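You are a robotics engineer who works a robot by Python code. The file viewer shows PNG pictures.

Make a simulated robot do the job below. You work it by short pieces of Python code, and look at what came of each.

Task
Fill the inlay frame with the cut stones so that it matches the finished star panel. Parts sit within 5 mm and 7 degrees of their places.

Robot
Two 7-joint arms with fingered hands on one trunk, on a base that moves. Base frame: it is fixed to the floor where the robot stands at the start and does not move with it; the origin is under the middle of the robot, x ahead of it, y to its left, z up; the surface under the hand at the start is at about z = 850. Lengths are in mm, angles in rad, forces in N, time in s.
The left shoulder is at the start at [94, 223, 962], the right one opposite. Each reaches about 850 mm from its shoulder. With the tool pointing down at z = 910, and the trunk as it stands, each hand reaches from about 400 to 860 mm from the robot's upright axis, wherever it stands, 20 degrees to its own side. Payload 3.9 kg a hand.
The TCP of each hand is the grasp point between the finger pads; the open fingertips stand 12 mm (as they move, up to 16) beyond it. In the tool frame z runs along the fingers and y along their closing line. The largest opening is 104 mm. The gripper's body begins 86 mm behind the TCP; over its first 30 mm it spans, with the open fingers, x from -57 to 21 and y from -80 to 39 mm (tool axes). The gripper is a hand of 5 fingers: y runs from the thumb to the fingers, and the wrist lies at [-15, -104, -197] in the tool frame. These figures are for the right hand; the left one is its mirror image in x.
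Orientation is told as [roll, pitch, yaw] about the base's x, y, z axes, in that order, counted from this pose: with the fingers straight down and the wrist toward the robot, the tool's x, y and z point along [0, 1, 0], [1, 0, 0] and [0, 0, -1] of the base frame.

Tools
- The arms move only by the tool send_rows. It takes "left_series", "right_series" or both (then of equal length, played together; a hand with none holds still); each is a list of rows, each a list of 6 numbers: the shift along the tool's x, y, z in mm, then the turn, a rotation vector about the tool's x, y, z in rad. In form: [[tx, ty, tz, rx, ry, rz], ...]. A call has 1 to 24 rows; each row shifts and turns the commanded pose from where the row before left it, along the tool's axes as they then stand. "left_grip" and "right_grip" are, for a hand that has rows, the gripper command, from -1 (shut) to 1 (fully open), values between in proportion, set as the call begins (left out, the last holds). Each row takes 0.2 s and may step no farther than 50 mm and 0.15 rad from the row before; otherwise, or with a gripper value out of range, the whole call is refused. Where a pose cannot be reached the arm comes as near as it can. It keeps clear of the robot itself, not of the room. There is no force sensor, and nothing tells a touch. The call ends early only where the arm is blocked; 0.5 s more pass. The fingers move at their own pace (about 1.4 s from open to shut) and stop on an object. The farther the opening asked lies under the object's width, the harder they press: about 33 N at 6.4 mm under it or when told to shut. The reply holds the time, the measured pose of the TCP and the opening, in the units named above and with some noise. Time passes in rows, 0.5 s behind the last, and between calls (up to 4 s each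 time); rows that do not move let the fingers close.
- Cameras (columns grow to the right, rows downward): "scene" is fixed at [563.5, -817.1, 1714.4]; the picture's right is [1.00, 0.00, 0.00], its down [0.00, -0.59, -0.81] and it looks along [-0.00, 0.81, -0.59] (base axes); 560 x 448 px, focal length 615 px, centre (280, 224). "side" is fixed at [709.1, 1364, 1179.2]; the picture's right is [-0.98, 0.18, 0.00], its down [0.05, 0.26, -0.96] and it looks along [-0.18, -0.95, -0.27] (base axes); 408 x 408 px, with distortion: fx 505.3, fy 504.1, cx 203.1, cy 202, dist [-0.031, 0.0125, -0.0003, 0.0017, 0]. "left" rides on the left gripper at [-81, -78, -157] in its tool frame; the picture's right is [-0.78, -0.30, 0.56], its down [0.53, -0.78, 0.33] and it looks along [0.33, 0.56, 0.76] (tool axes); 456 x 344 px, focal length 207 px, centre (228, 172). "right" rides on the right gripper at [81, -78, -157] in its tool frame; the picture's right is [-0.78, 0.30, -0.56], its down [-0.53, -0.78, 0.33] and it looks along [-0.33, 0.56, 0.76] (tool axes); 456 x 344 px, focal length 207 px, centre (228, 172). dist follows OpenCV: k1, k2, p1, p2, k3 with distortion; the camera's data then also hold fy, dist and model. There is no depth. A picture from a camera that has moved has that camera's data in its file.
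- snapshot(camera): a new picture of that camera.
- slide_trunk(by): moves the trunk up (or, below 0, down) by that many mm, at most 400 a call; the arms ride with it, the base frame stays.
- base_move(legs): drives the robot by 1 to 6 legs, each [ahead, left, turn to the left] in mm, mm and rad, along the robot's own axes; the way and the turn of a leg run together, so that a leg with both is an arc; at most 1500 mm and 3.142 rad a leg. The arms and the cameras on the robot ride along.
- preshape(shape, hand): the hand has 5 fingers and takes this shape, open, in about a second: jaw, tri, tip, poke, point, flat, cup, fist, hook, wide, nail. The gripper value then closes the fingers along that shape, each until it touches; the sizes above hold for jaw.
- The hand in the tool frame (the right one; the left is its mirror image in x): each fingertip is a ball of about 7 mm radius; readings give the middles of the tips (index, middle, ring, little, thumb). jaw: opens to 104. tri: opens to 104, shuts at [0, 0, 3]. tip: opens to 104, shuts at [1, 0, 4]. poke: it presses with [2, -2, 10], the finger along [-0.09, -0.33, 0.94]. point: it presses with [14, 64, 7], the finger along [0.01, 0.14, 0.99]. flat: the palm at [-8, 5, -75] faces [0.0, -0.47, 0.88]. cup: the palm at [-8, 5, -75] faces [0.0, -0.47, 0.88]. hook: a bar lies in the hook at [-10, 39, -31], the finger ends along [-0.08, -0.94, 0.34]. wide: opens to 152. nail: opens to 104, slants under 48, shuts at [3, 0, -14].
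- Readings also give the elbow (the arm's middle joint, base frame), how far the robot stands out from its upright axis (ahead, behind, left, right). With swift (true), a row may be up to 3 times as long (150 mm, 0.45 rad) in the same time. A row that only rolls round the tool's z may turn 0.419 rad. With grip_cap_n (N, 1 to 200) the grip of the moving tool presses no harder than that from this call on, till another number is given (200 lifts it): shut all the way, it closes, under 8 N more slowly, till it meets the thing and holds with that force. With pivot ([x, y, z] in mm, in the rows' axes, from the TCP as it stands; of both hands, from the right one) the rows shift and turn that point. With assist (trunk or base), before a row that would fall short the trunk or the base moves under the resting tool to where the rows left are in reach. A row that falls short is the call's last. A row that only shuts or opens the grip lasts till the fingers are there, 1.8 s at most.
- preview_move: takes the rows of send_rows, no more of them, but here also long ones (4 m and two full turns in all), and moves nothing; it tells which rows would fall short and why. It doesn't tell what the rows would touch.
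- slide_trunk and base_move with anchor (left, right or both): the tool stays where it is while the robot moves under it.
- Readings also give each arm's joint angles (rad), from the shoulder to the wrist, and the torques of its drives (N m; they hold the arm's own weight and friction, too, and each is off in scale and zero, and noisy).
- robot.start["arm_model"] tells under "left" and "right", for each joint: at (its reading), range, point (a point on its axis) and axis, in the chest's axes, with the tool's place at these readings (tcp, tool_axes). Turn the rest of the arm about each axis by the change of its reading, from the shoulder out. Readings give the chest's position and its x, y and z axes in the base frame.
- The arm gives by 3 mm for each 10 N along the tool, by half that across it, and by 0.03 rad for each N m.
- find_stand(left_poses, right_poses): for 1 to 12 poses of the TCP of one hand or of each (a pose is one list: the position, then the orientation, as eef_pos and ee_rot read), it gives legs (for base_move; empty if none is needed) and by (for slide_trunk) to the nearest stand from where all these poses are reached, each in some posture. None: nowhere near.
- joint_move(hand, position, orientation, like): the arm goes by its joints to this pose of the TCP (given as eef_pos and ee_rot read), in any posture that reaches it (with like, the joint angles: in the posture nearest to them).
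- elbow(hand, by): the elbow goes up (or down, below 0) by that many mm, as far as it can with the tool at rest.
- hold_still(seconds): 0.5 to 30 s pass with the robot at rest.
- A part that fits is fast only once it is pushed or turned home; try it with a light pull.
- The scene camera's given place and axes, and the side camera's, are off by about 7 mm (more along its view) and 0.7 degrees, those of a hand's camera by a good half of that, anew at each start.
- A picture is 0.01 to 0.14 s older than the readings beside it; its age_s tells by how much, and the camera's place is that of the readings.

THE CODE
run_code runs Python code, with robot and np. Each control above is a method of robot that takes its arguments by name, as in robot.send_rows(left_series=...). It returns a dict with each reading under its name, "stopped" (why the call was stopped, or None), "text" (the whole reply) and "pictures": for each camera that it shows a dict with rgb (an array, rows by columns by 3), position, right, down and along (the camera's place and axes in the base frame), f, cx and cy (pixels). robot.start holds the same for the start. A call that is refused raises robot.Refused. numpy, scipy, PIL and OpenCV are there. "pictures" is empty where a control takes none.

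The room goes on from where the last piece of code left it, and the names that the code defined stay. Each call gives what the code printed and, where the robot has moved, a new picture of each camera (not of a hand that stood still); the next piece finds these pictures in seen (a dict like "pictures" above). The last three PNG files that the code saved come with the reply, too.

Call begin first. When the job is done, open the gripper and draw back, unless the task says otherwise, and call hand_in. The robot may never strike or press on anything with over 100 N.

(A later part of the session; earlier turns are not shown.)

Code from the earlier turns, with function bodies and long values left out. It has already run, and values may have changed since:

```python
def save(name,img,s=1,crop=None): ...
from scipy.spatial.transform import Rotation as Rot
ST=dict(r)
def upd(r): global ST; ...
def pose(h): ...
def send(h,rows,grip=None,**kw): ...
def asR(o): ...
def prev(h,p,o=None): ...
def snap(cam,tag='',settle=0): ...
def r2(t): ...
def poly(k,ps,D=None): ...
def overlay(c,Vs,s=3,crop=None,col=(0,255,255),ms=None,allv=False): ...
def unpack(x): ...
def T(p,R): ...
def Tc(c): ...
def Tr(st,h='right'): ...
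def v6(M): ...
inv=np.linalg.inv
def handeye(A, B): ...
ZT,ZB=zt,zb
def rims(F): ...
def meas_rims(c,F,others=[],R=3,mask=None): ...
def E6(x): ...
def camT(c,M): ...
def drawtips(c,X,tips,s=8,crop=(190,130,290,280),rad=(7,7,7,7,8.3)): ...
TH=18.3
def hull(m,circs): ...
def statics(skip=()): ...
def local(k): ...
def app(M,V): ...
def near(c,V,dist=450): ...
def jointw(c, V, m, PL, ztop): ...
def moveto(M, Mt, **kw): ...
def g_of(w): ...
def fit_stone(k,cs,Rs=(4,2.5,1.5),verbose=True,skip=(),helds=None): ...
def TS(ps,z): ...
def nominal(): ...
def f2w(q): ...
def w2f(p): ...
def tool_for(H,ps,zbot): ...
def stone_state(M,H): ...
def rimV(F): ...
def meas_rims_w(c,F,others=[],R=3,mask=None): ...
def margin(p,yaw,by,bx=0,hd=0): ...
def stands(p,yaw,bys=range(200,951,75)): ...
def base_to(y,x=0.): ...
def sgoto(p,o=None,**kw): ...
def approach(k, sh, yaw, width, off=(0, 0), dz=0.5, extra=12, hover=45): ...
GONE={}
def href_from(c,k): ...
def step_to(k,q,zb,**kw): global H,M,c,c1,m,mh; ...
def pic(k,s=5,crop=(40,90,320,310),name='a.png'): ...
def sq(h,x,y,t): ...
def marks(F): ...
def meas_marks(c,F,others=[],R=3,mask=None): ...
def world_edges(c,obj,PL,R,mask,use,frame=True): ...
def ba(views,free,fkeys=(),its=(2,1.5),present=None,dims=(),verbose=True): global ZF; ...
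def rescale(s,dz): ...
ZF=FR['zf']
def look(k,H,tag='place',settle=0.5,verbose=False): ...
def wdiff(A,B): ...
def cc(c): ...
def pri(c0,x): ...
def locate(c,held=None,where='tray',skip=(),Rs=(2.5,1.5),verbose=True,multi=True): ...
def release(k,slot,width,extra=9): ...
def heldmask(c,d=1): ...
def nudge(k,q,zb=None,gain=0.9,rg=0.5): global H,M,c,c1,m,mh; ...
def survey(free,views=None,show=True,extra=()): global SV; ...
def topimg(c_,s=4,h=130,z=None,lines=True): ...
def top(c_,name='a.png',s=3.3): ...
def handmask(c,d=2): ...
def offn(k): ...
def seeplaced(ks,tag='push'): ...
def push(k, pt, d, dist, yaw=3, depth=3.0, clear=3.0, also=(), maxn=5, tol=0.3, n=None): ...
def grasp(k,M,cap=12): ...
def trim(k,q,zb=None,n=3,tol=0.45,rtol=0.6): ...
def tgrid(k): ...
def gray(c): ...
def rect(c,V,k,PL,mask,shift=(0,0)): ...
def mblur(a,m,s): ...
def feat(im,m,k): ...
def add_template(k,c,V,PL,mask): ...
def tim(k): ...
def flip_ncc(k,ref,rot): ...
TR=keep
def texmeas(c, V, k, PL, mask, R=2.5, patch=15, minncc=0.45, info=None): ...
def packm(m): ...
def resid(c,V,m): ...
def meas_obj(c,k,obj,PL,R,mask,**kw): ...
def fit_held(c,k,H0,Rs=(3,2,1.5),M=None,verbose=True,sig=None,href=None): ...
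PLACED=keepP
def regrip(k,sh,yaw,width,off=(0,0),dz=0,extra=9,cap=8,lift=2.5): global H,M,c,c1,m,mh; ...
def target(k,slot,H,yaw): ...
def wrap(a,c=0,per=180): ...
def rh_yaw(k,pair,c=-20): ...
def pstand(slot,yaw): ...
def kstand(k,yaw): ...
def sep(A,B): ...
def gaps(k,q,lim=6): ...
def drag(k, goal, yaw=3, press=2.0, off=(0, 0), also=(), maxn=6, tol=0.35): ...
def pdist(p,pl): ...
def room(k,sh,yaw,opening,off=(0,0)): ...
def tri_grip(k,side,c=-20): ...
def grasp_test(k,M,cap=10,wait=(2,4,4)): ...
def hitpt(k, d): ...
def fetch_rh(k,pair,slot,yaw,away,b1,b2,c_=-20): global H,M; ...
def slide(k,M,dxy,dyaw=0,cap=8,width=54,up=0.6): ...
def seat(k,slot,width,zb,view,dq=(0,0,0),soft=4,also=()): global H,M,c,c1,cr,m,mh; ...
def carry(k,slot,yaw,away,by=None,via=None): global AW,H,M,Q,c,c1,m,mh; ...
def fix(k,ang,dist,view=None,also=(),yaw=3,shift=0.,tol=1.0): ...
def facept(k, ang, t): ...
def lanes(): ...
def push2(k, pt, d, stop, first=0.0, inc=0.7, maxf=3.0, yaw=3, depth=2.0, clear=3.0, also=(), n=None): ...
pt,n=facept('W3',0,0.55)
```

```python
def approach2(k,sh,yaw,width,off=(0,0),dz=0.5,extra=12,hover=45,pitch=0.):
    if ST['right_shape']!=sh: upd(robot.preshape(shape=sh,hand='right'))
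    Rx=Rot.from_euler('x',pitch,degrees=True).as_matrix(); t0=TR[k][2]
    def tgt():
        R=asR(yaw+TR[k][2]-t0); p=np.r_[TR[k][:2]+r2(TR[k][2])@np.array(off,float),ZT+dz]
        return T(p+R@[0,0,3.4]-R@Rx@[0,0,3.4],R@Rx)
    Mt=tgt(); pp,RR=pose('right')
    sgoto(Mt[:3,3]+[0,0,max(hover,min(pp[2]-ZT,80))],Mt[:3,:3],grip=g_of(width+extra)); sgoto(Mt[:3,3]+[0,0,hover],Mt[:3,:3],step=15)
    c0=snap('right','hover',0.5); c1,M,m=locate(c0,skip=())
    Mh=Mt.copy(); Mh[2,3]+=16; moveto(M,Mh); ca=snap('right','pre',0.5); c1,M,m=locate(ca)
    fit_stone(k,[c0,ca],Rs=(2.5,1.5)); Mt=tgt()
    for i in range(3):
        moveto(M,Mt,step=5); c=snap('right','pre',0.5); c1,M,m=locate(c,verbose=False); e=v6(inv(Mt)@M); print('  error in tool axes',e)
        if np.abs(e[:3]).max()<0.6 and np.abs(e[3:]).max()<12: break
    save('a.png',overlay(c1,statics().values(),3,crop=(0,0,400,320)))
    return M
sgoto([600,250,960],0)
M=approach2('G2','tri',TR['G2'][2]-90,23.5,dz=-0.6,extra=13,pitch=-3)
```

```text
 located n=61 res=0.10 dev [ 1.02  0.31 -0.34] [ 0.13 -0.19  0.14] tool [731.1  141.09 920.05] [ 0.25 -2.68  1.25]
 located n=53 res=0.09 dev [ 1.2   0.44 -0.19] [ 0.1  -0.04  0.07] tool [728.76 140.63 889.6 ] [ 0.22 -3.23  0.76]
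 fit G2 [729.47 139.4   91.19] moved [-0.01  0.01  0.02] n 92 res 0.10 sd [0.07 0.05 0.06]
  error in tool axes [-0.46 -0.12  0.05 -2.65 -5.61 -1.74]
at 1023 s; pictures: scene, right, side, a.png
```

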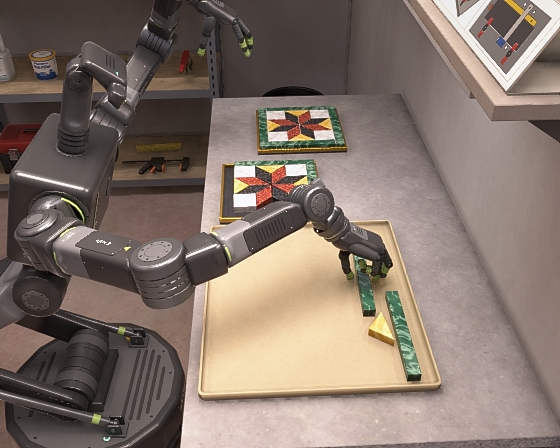

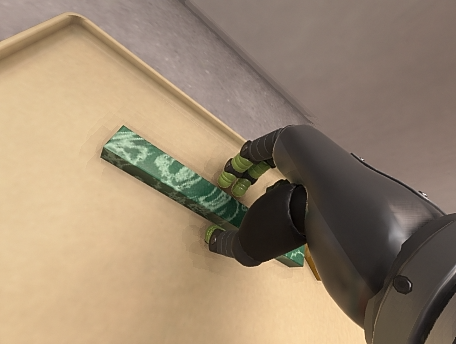

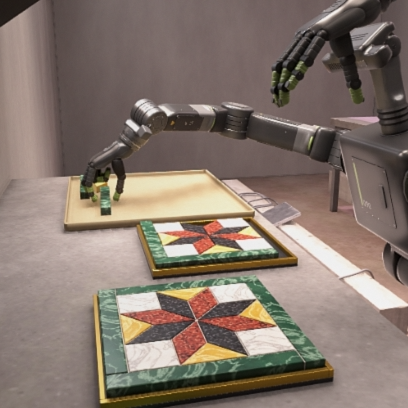

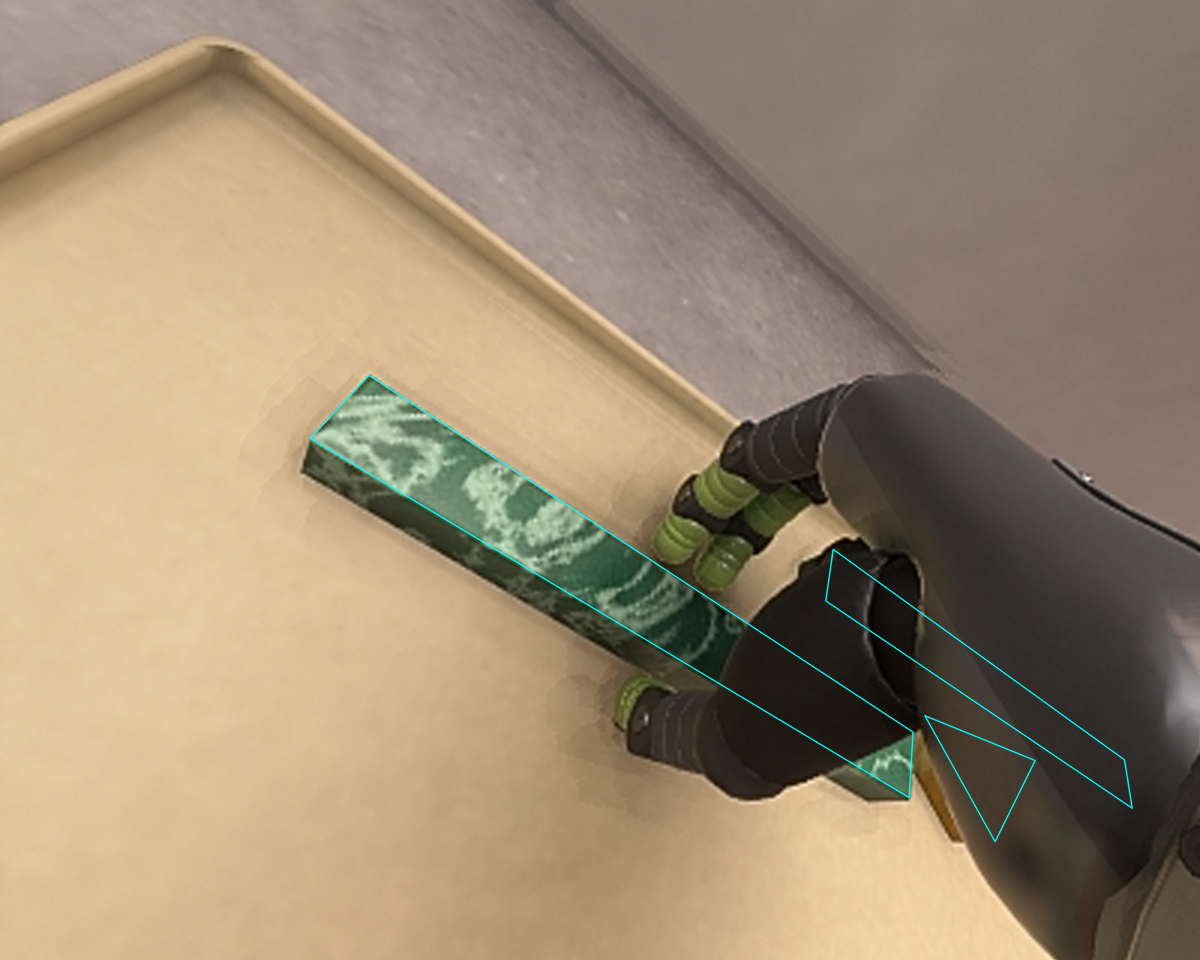

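```python
H=grasp_test('G2',M,15,wait=(1,3))
```

```text
held n=68 tex=22 res=0.13 change since closing [-0.24 -0.56 -0.02  0.11 -0.27  0.11] top centre [ 0.22 -0.22 -0.67] tilt [3.16 0.31]
18.3 [[7.8, 15.3, 3.9], [-9.3, 16.9, 3.0], [-24.4, -7.4, -64.0], [-36.3, -6.2, -69.6], [-0.3, -18.2, 3.0]]
 held n=67 tex=20 res=0.09 change since closing [  0.    -0.24  -0.19   9.66 -16.71   4.45] top centre [ 0.29 -0.42 -0.85] tilt [ 3.71 -0.63]
   18.2 [[7.8, 15.3, 3.9], [-9.3, 16.9, 3.0], [-0.3, -18.2, 3.0]]
 held n=68 tex=22 res=0.10 change since closing [ -0.4   -0.12  -0.28  13.38 -15.06 -17.74] top centre [-0.12 -0.29 -0.94] tilt [ 3.92 -0.61]
   18.3 [[7.8, 15.3, 3.9], [-8.5, 16.4, 4.4], [-1.4, -16.7, 3.0]]
at 1030 s; pictures: scene, right, side, b.png
```

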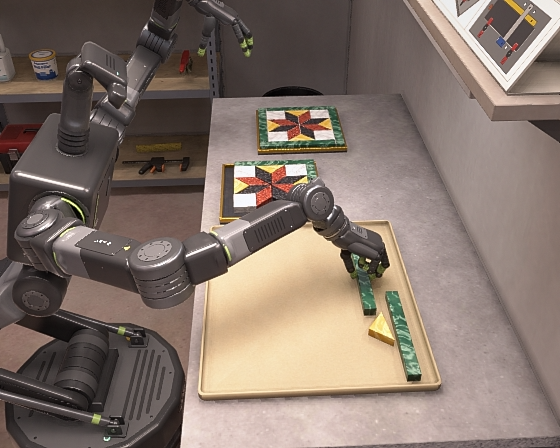

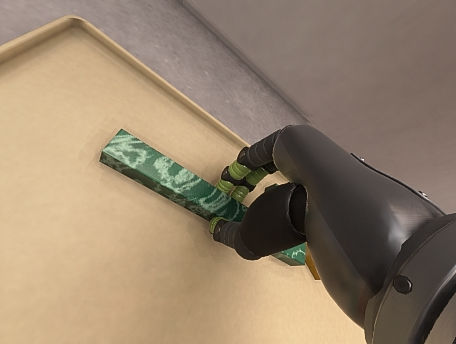

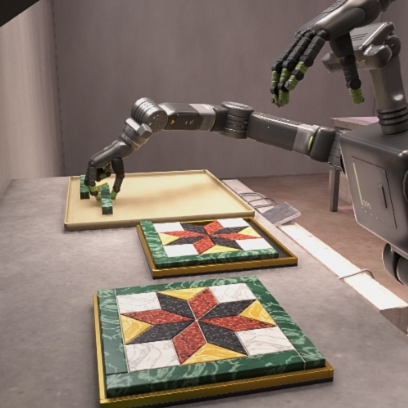

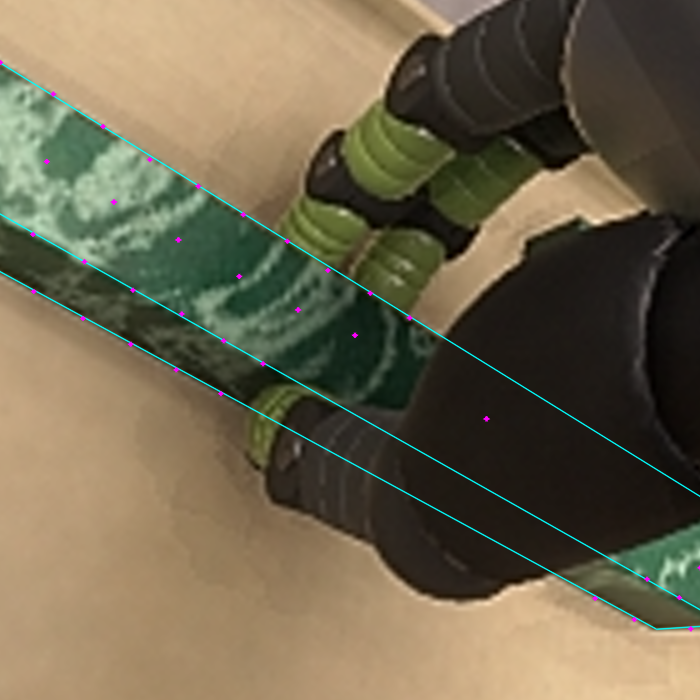

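```python
send('right',[[0,0,-4,0,0,0]]*5); GONE['G2']=TR.pop('G2')
c=snap('right','lift',0.5); H,m_=fit_held(c,'G2',H)
assert ST['right_opening']>14
carry('G2','gW',3,(-2.0,-1.4)); print(gaps('G2',stone_state(M,H)[0]),ST['right_fingertips'])
pic('G2',3,(0,20,400,344),'b.png')
```

```text
held n=66 tex=20 res=0.10 change since closing [ -0.25   0.01  -0.26   5.34 -14.2   -9.24] top centre [ 0.03 -0.2  -0.93] tilt [ 3.46 -0.53]
 target [-105.68   13.65   90.  ] tool yaw 2.4
 held n=68 tex=22 res=0.05 change since closing [  0.09  -0.09  -0.14   3.07 -11.72   1.1 ] top centre [ 0.35 -0.3  -0.8 ] tilt [ 3.33 -0.36]
 located n=282 res=0.16 dev [-0.73  0.3  -0.88] [-0.42 -0.31  0.24] tool [423.79 485.15 903.55] [ 0.48 -3.56  2.7 ]
  stone in frame [-107.4    13.4    89.76] bottom 29.6 tilt [-0.22 -0.13] | in tool [ 0.35 -0.3  -0.8 ] [ 3.33 -0.36] open 18.2
  stone in frame [-107.64   11.94   89.77] bottom 22.1 tilt [-0.05 -0.1 ] | in tool [ 0.36 -0.3  -0.82] [ 3.52 -0.35] open 18.2
{'G3': 3.07, 'W3': 3.51, 'R4': 3.48, 'W1': 3.17, 'Y2': 4.2, 'rim': -0.05} [[7.8, 15.3, 3.9], [-8.7, 16.0, 3.5], [-25.1, -4.0, -66.1], [-36.9, -6.1, -71.6], [0.2, -18.8, 3.1]]
at 1041 s; pictures: scene, right, side, b.png
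```

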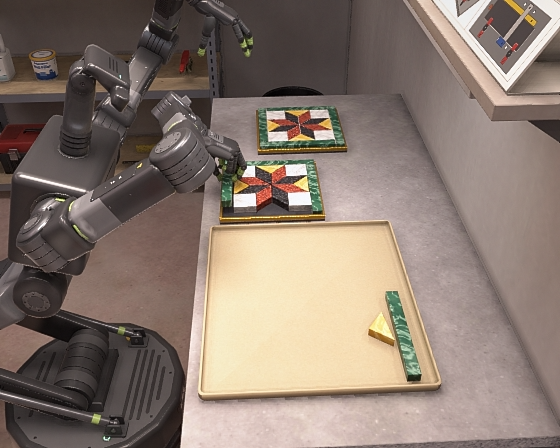

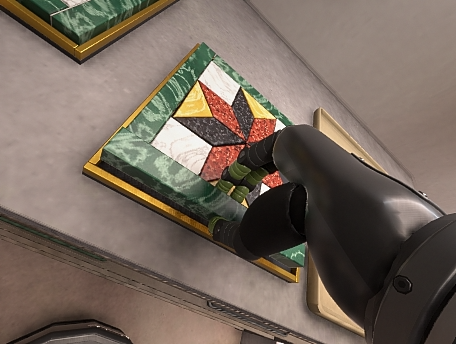

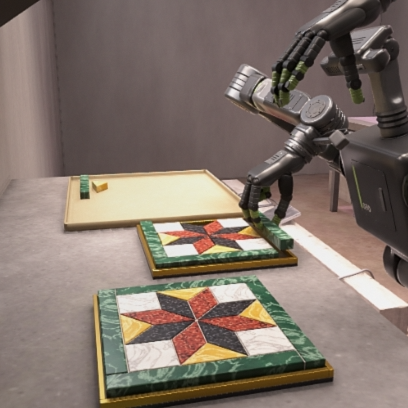

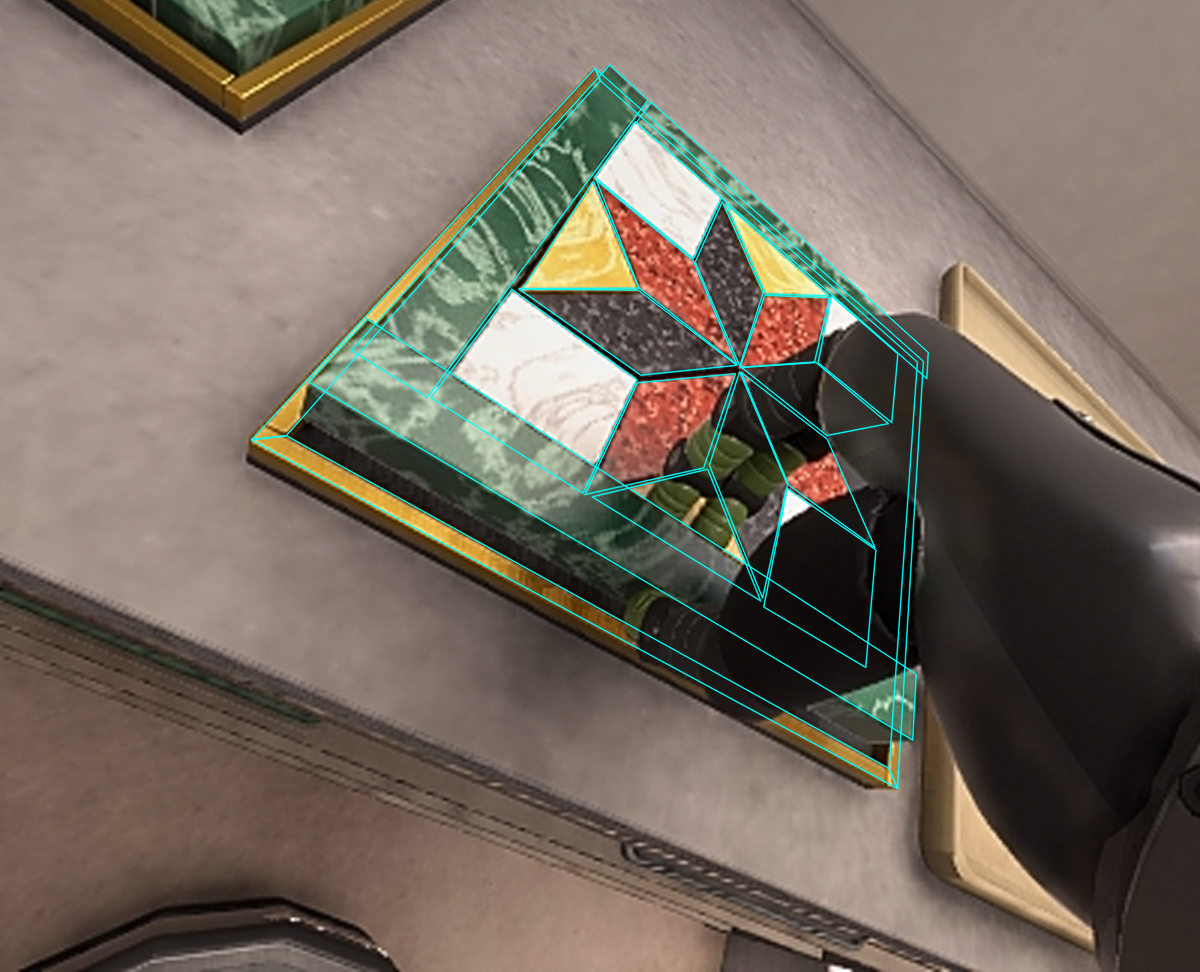

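```python
def sreport(k):
    q,zb_,tl=stone_state(M,H); P=poly(k[0],q); V=app(M@H,local(k[0]))
    print('   corners',P.round(1).tolist(),'bottoms',(np.sort(V[:,2])[:4]-ZF).round(1),gaps(k,q))
    tips=np.array(ST['right_fingertips'])[[0,1,4]]; print('   tips over the stones',(app(M,tips)[:,2]-7.3-ZF-TH).round(1))
Qg=np.array([-105.7,12.2,90.0])
step_to('G2',Qg+[-1.9,0,0],14.2,step=3); sreport('G2')
nudge('G2',Qg,12.9); sreport('G2')
send('right',[[0]*6]*3,grip=-1,grip_cap_n=8); c,c1,M,H,m,mh=look('G2',H); sreport('G2')
trim('G2',Qg,12.8,n=3,tol=0.45,rtol=0.25); sreport('G2')
pic('G2',3,(0,20,400,344),'b.png')
```

```text
stone in frame [-107.35   11.89   89.74] bottom 15.1 tilt [ 0.04 -0.13] | in tool [ 0.36 -0.32 -0.82] [ 3.6  -0.33] open 18.2
   corners [[-95.2, 117.9], [-118.6, 118.0], [-119.5, -94.1], [-96.1, -94.2]] bottoms [14.8 14.9 15.3 15.3] {'G3': 2.72, 'W3': 3.21, 'R4': 3.18, 'K1': 5.83, 'W1': 2.91, 'Y2': 3.9, 'rim': 0.18}
   tips over the stones [4.1 4.4 2.7]
  stone in frame [-106.06   11.43   91.34] bottom 12.8 tilt [ 0.09 -0.04] | in tool [ 0.03 -0.32 -0.79] [ 3.57 -0.36] open 18.2
   corners [[-96.9, 117.7], [-120.2, 117.2], [-115.3, -94.8], [-91.9, -94.3]] bottoms [12.7 12.7 12.9 12.9] {'G3': 3.86, 'W3': 2.76, 'R4': 2.71, 'K1': 3.19, 'W1': -0.1, 'Y2': 1.75, 'rim': -0.52}
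   tips over the stones [1.8 1.8 0.5]
  stone in frame [-106.71   11.81   91.71] bottom 12.4 tilt [-0.1  -0.38] | in tool [ 0.37 -0.88 -0.32] [ 3.37 -0.03] open 17.4
   corners [[-98.2, 118.1], [-121.6, 117.4], [-115.2, -94.5], [-91.9, -93.8]] bottoms [11.7 11.8 13.1 13.1] {'G3': 5.05, 'W3': 3.59, 'R4': 3.54, 'K1': 3.52, 'W1': -0.11, 'Y2': 2.09, 'rim': -1.85}
   tips over the stones [1.8 1.9 1. ]
  stone in frame [-105.88   12.77   89.16] bottom 12.3 tilt [-0.17  1.64] | in tool [ 0.82 -0.78 -0.19] [ 3.25 -1.67] open 16.5
  stone in frame [-105.     11.56   89.68] bottom 13.8 tilt [-0.03  0.53] | in tool [ 0.82 -0.78 -0.2 ] [ 3.29 -1.67] open 16.5
  stone in frame [-104.62   11.63   90.14] bottom 12.6 tilt [0.1  0.15] | in tool [ 0.82 -0.79 -0.18] [ 3.32 -1.71] open 16.5
   corners [[-93.2, 117.7], [-116.6, 117.6], [-116.0, -94.4], [-92.7, -94.4]] bottoms [12.3 12.4 12.8 12.9] {'G3': 0.65, 'W3': 0.69, 'R4': 0.66, 'K1': 2.75, 'W1': -0.17, 'Y2': 1.3, 'rim': 2.02}
   tips over the stones [1.8 1.9 0.9]
at 1049 s; pictures: scene, right, side, b.png
```

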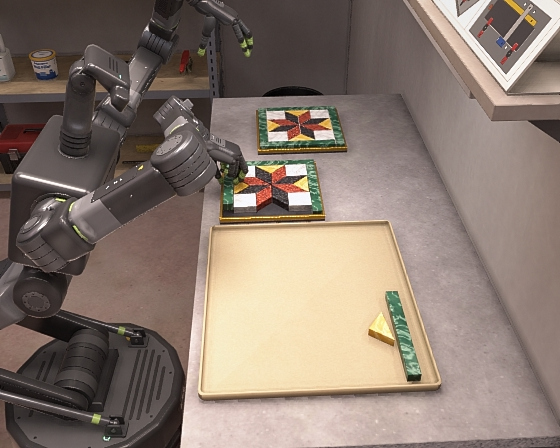

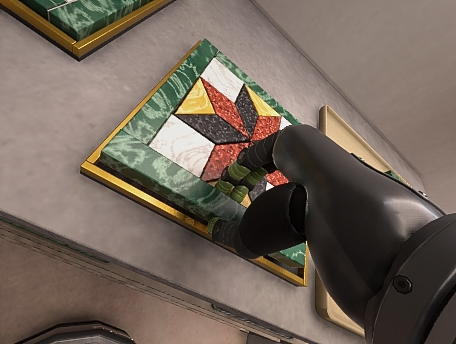

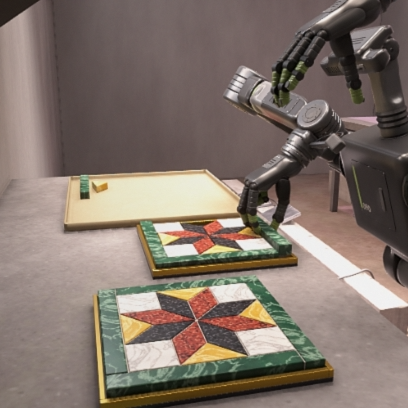

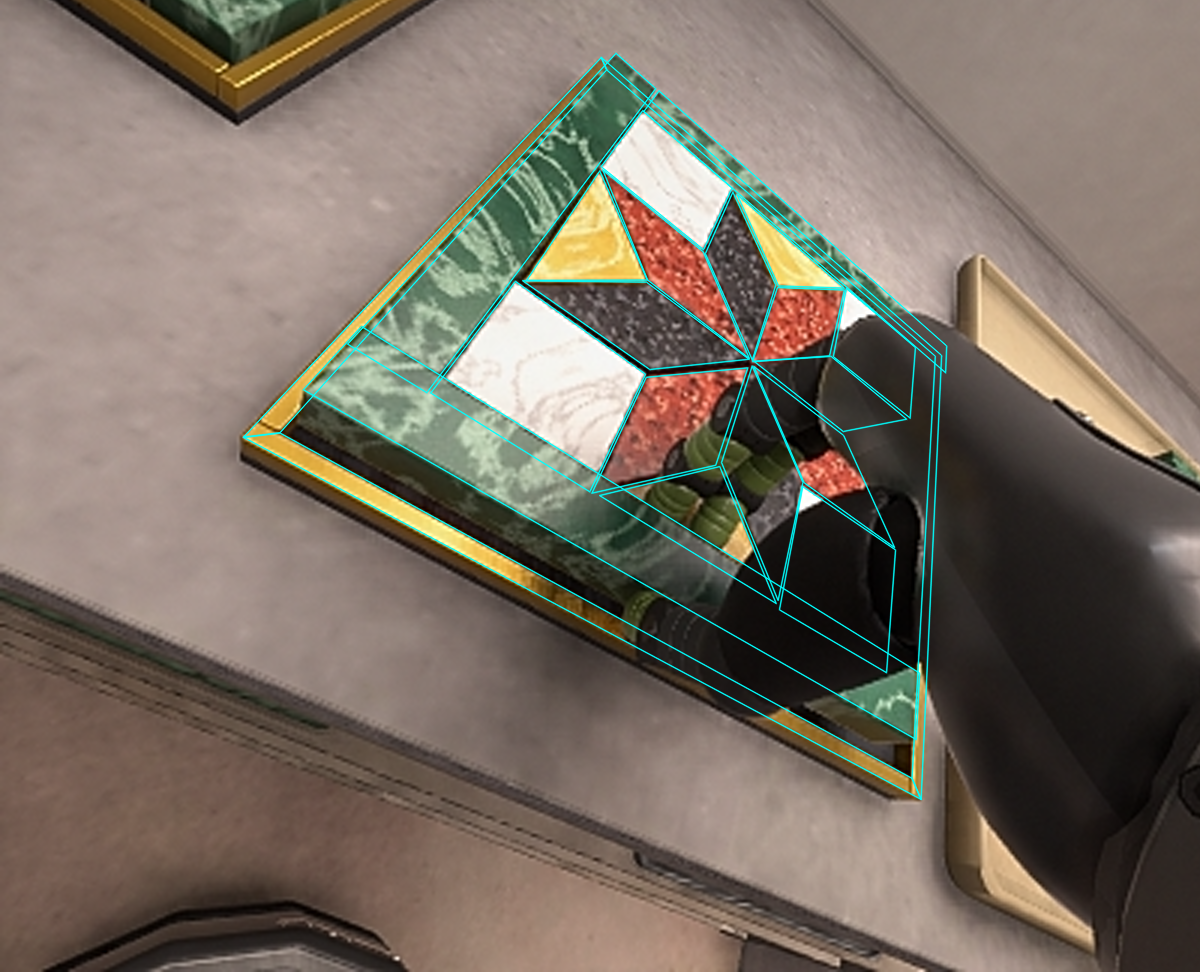

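```python
c,c1,M,H,m,mh=look('G2',H); sreport('G2')
q=stone_state(M,H)[0]; assert gaps('G2',q)['rim']>1.3
cr=release('G2','gW',23.5,extra=9)
survey(['G2','W1','W3'],[([500,450,945],0)]); print(gaps('G2',w2f(PLACED['G2']))); lanes()
```

```text
stone in frame [-104.63   11.66   90.15] bottom 12.6 tilt [0.12 0.12] | in tool [ 0.82 -0.8  -0.18] [ 3.34 -1.68] open 16.5
   corners [[-93.2, 117.7], [-116.6, 117.7], [-116.1, -94.4], [-92.7, -94.3]] bottoms [12.4 12.4 12.8 12.8] {'G3': 0.66, 'W3': 0.7, 'R4': 0.67, 'K1': 2.76, 'W1': -0.16, 'Y2': 1.31, 'rim': 1.99}
   tips over the stones [1.7 1.9 0.9]
ba n=792 res=0.10 {} {} view dev rms [0.69 0.06 0.02 0.73 0.31 0.72]
   G2 gW off nominal [ 0.85 -0.3   0.54] sd [0.07 0.07 0.06] moved [-1.43  0.52  0.39]
   W1 sSW off nominal [1.32 2.53 0.84] sd [0.14 0.14 0.42] moved [ 0.09  0.02 -0.16]
   W3 sNW off nominal [ 1.58  1.78 -0.4 ] sd [0.08 0.07 0.2 ] moved [-0.05 -0.01  0.05]
{'G3': 2.64, 'W3': 2.28, 'R4': 2.27, 'K1': 3.84, 'W1': 1.07, 'Y2': 2.39, 'rim': 0.99}
W lane {'G3': 27.2, 'W3': 27.4, 'R4': 27.4, 'K1': 29.7, 'W1': 26.9, 'Y2': 28.1, 'G2': 1.0}
S lane {'G1': 2.0, 'W4': 26.9, 'K3': 29.2, 'R3': 29.7, 'W1': 28.1, 'G2': 25.8}
at 1055 s; pictures: scene, right, side, a.png
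```

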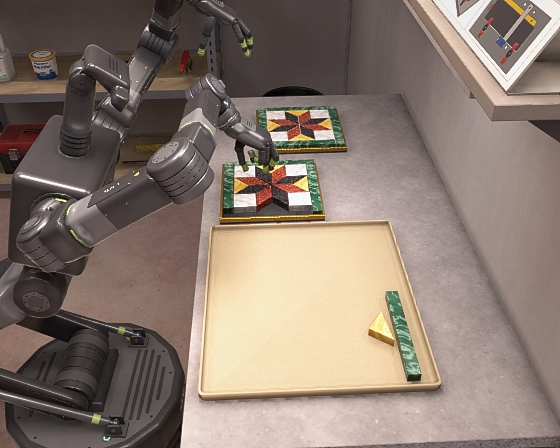

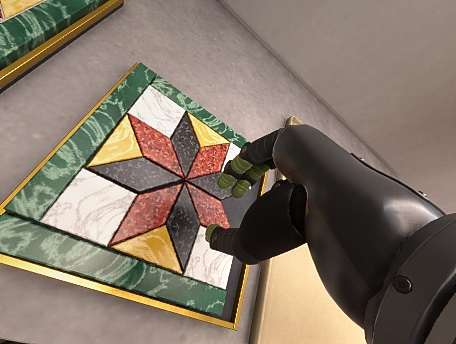

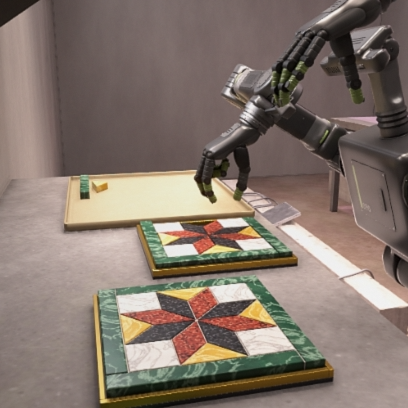

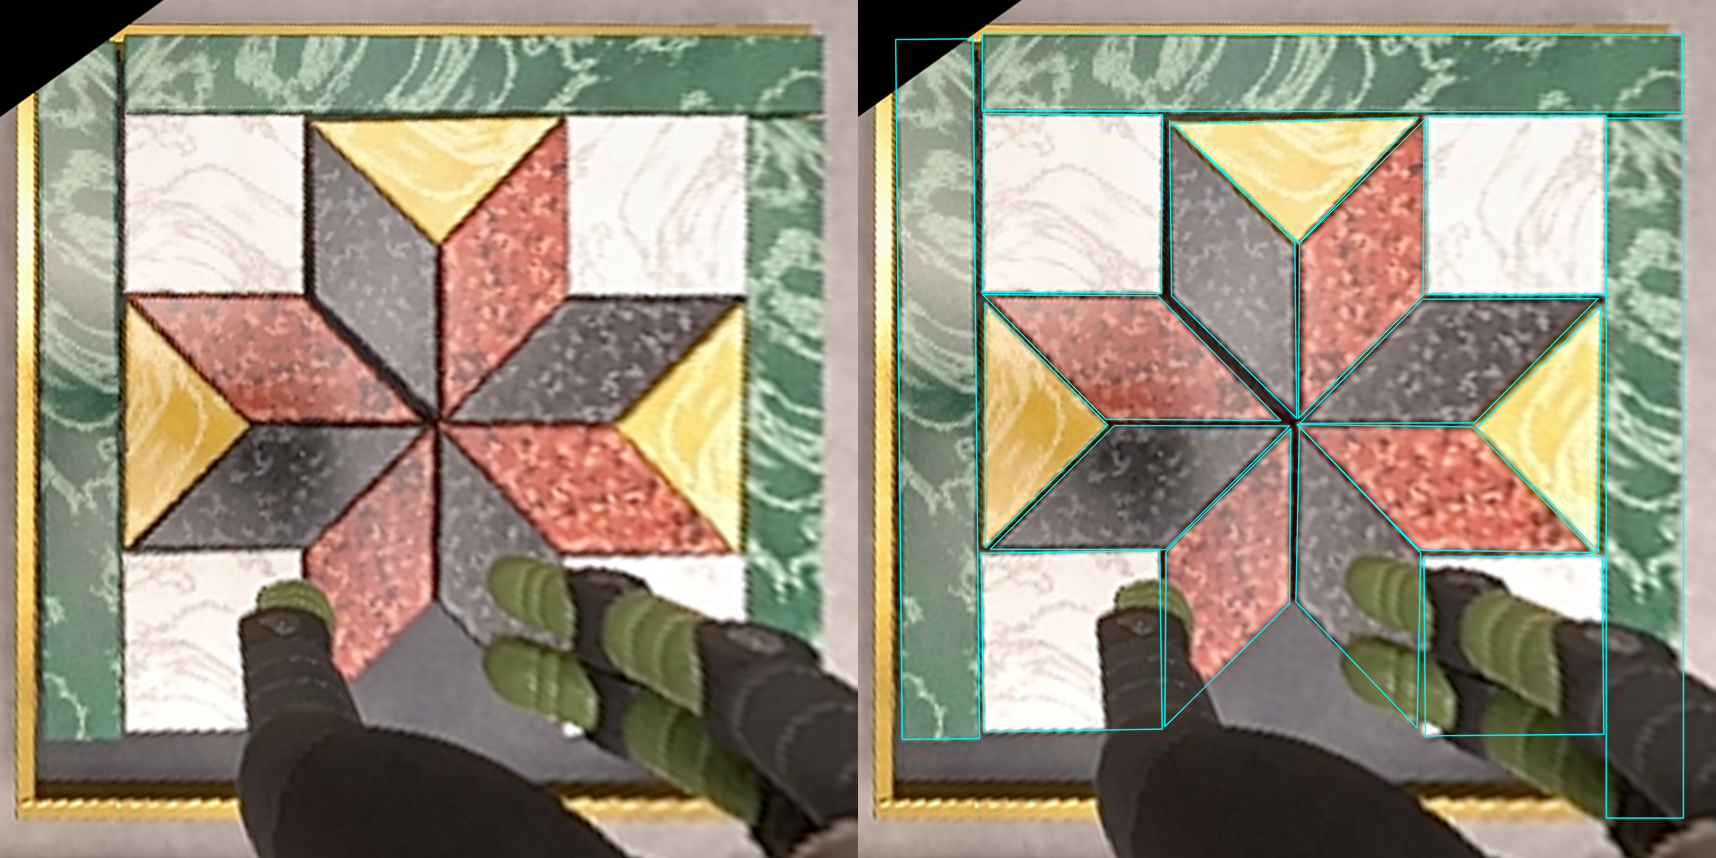

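```python
pt,n=facept('G2',90,0.5); print(pt,n)
push2('G2',pt,n,lambda e:e[1]>0.55,first=1.0,inc=0.6,maxf=1.7,n=n)
survey(['G2','W1'],[([500,450,945],0)]); print(gaps('G2',w2f(PLACED['G2']))); lanes()
```

```text
[-105.04  -93.78] [-0.01  1.  ]
   {'G2': array([ 1.17, -0.27,  0.59])}
   {'G2': array([ 1.14, -0.39,  0.67])}
   finger error [-1.26  0.19 -0.41]
   {'G2': array([1.37, 0.65, 0.69])}
   finger 0.10
ba n=924 res=0.10 {} {} view dev rms [0.13 0.49 0.05 0.01 0.49 0.07]
   G2 gW off nominal [1.02 0.76 0.63] sd [0.05 0.06 0.05] moved [-0.35  0.09 -0.06]
   W1 sSW off nominal [1.38 2.62 1.  ] sd [0.09 0.08 0.23] moved [0.06 0.09 0.16]
{'G3': 2.59, 'W3': 2.14, 'R4': 2.13, 'K1': 3.58, 'W1': 0.8, 'Y2': 2.13, 'rim': 0.25}
W lane {'G3': 27.2, 'W3': 27.4, 'R4': 27.4, 'K1': 29.7, 'W1': 26.9, 'Y2': 28.1, 'G2': 1.0}
S lane {'G1': 2.0, 'W4': 26.9, 'K3': 29.2, 'R3': 29.7, 'W1': 28.1, 'G2': 26.9}
at 1068 s; pictures: scene, right, side, a.png
```

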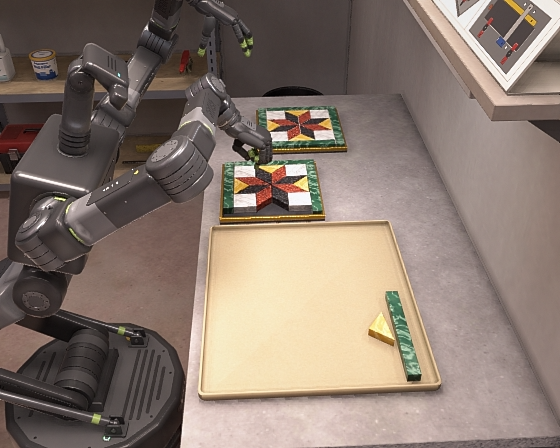

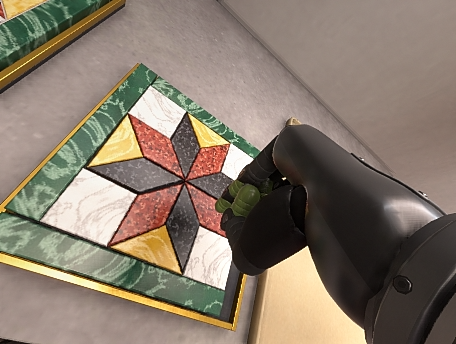

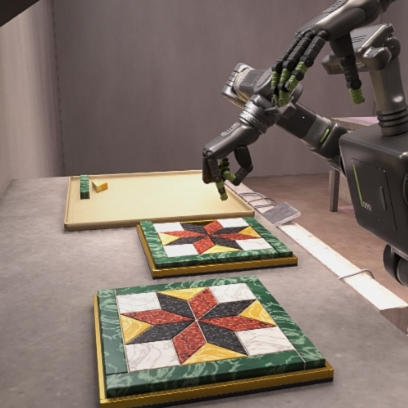

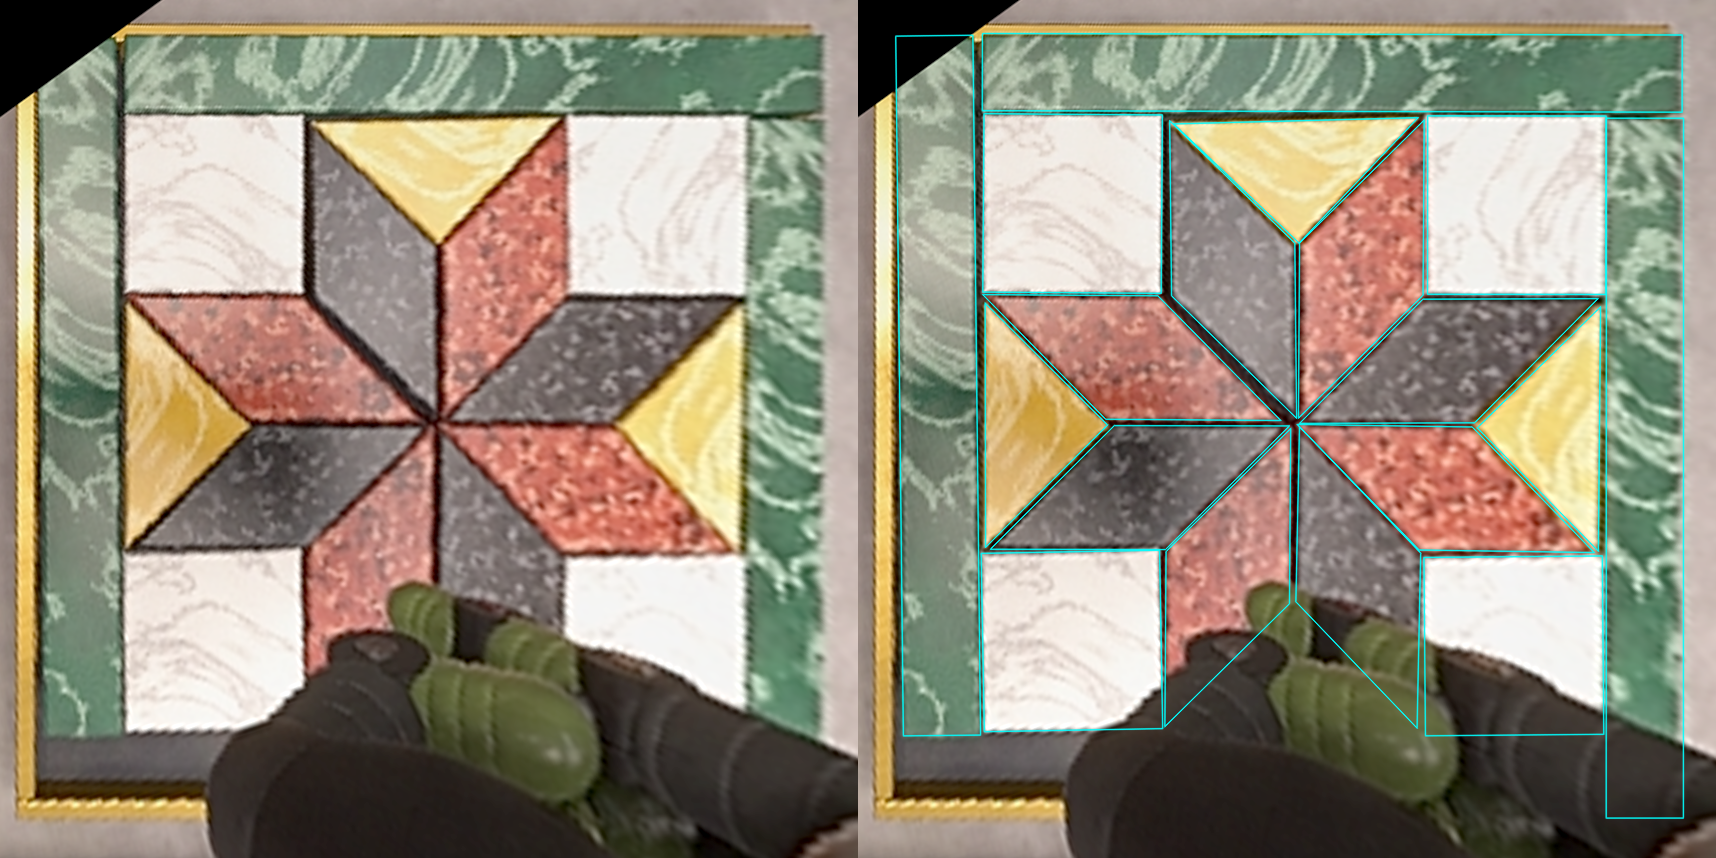

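```python
print(room('G4','tri',2.7,33,(-72,0)))
print(stands([782.6,52,874],2.7,range(75,376,50))); print(stands([774.6,222,874],2.7,range(75,376,50)))
sgoto([560,280,960],0); base_to(215)
sgoto([700,80,950],0)
M=approach2('G4','tri',TR['G4'][2]-270,23.5,off=(-72,0),dz=0.3,extra=10)
```

```text
{'thumb': ('Y4', 15.3, 'self', 4.6, [758.0, 51.0]), 'nail': ('Y4', 17.0, 'self', 12.8, [752.0, 51.0]), 'index': ('Y4', 56.1, 'self', 4.5, [806.0, 63.0]), 'middle': ('Y4', 48.9, 'self', 4.5, [806.0, 44.0])}
{75: 0.02, 125: 0.21, 175: 0.3, 225: 0.34, 275: 0.24, 325: 0.13, 375: -0.01}
{75: -0.15, 125: -0.17, 175: -0.26, 225: 0.04, 275: 0.24, 325: 0.35, 375: 0.41}
 base [-0.7, 217.0, 0.002]
 located n=65 res=0.20 dev [ 0.91  1.14 -0.5 ] [ 0.16 -0.31  0.12] tool [783.54  53.45 916.72] [ 0.01 -0.14  2.7 ]
 located n=58 res=0.21 dev [ 1.04  0.62 -0.37] [ 0.15 -0.2   0.03] tool [782.76  51.47 890.58] [ 0.01 -0.12  2.73]
 fit G4 [786.21 -20.03 272.75] moved [ 0.21 -0.31  0.01] n 73 res 0.15 sd [0.07 0.11 0.05]
  error in tool axes [ 0.25  0.02 -1.4  -2.59  0.51  0.93]
  error in tool axes [ 0.42 -0.42  0.51  9.11 -0.69 -0.08]
at 1082 s; pictures: scene, right, left, side, a.png
```

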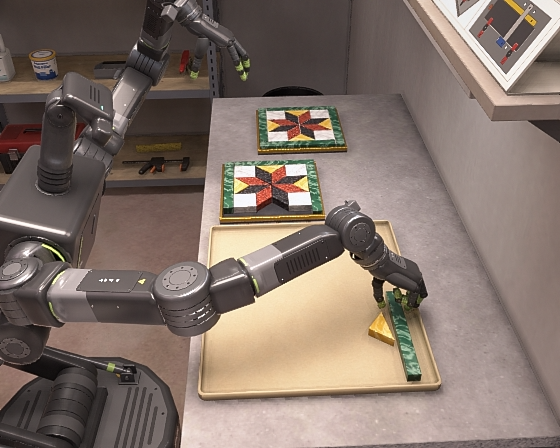

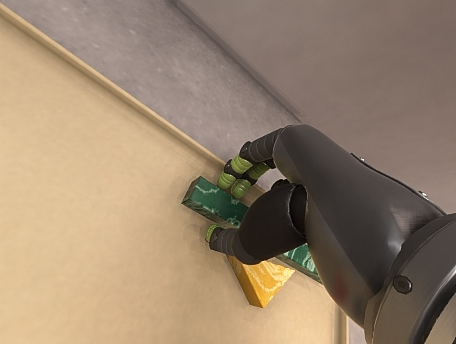

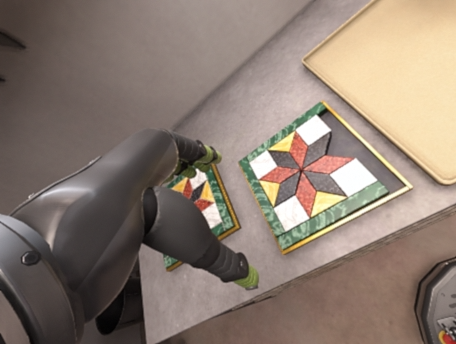

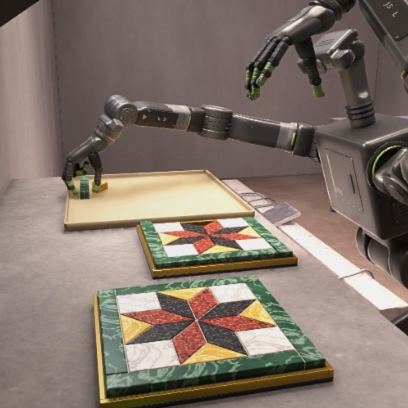

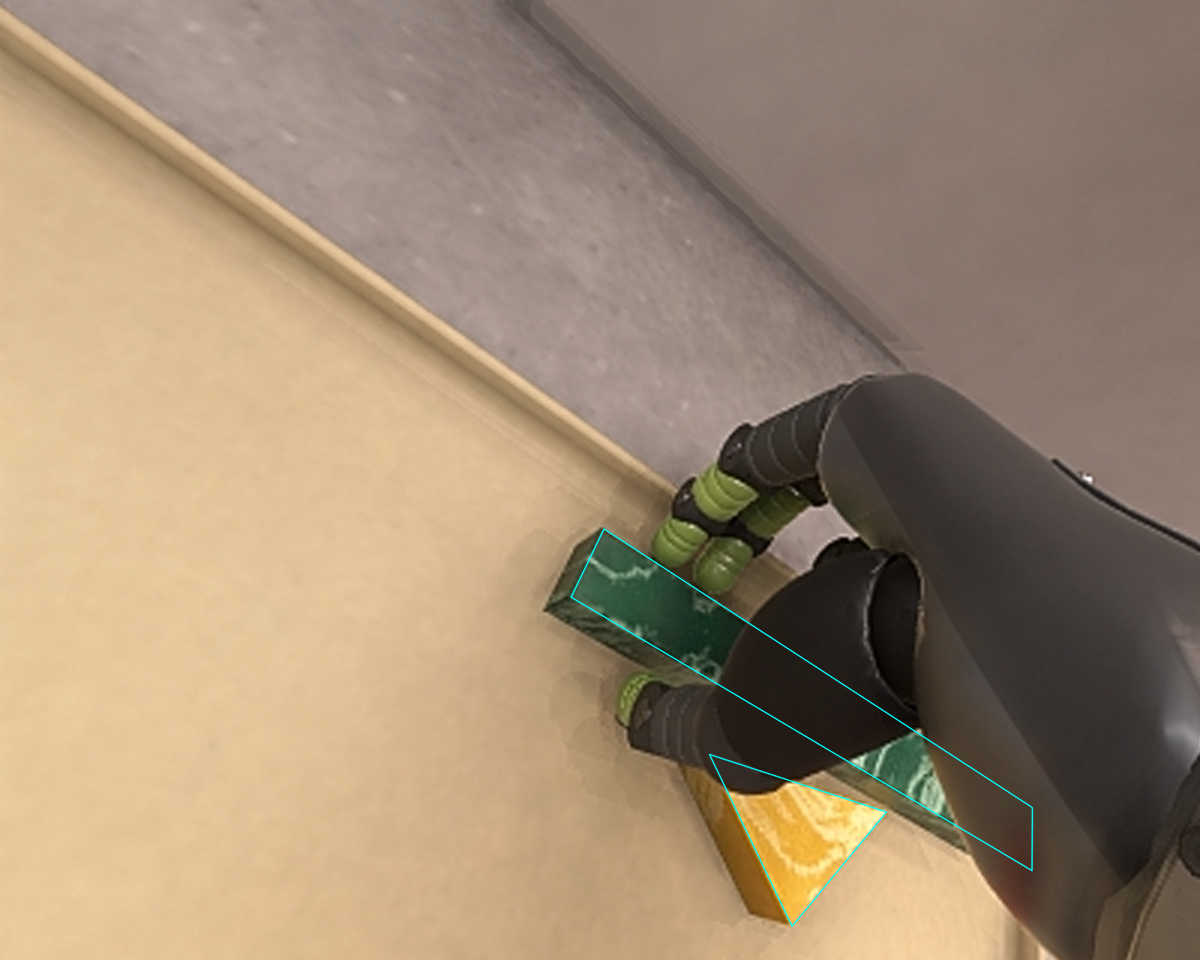

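```python
d=r2(92.75)@[150,0]
t=prev('right',M[:3,3]+[d[0],d[1],0.6],M[:3,:3]); print(t[:300]); print(stands(M[:3,3]+[d[0],d[1],0.6],2.7,[217]))
assert t.startswith('every row')
c1=slide('G4',M,d,0,cap=9,width=23.5,up=0.8)
save('a.png',overlay(c1,statics().values(),3,crop=(0,0,400,320)))
print(room('Y4','tri',TR['Y4'][2]-180,46,(6.2,0)))
```

```text
every row is in reach
right fingertips at the last pose, as now bent (base frame): [[800.0, 212.0, 871.0], [801.0, 194.0, 871.0], [771.0, 177.0, 930.0], [770.0, 166.0, 937.0], [751.0, 201.0, 872.0]]
{217: 0.1}
 located n=22 res=0.21 dev [ 1.58  1.45 -0.36] [ 0.39 -0.34  0.06] tool [775.98 202.51 922.81] [-0.04  0.47  2.76]
 fit G4 [778.61 130.34 -86.68] moved [-0.4   0.54  0.57] n 35 res 0.18 sd [0.1  0.14 0.07]
{'thumb': ('G4', 66.5, 'self', 4.3, [711.0, -18.0]), 'nail': ('G4', 74.3, 'self', 12.5, [705.0, -19.0]), 'index': ('G4', 14.0, 'self', 4.2, [769.0, 3.0]), 'middle': ('G4', 31.9, 'self', 4.2, [773.0, -15.0])}
at 1093 s; pictures: scene, right, side, a.png
```

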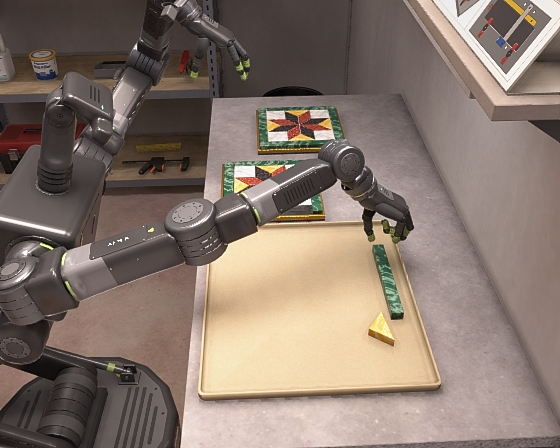

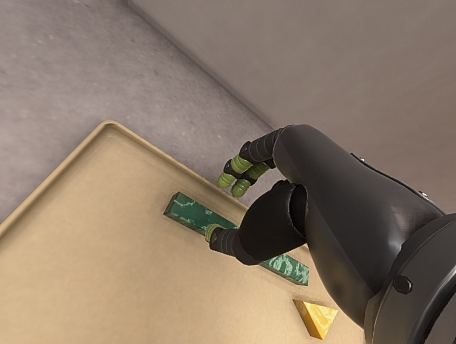

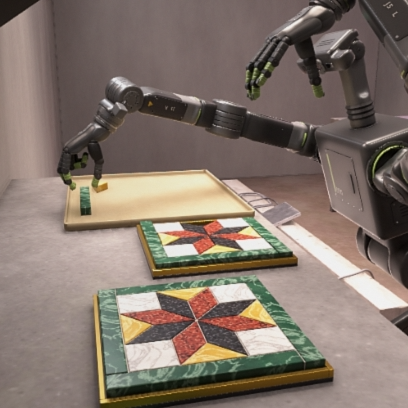

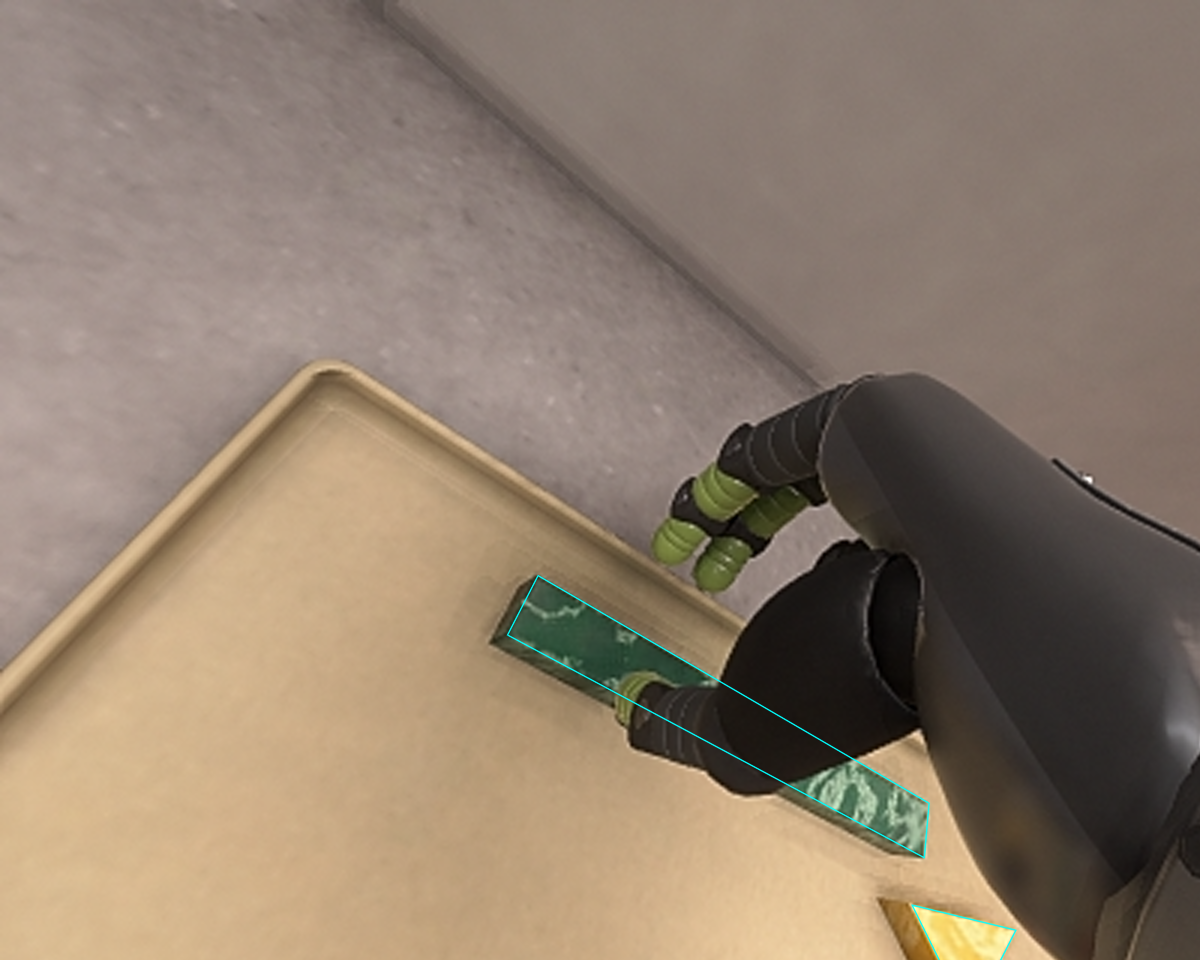

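```python
sgoto([700,60,950],5); base_to(110)
M=approach2('Y4','tri',TR['Y4'][2]-180,37,off=(6.2,0),dz=-0.2,extra=9)
save('a.png',overlay(locate(snap('right','pre',0.5),verbose=False)[0],statics().values(),5,crop=(120,110,330,300)))
```

```text
base [0.7, 109.5, -0.002]
 located n=107 res=0.17 dev [ 0.96  0.36 -0.42] [-0.03  0.07 -0.18] tool [742.34 -12.21 919.48] [-0.09 -0.13 11.34]
 located n=100 res=0.18 dev [ 1.16 -0.53 -0.45] [-0.13  0.09  0.02] tool [741.81 -10.56 890.62] [ 0.12  0.18 11.36]
 fit Y4 [747.79 -11.16 191.96] moved [-0.04 -0.17  0.61] n 48 res 0.18 sd [0.08 0.11 0.29]
  error in tool axes [-1.2   0.15  0.32  5.96  1.88  2.18]
  error in tool axes [ 0.7  -0.11  0.18 -2.34 -1.67  0.69]
  error in tool axes [ 0.79 -0.09  0.28 -2.32 -1.64  0.59]
at 1106 s; pictures: scene, right, left, side, a.png
```

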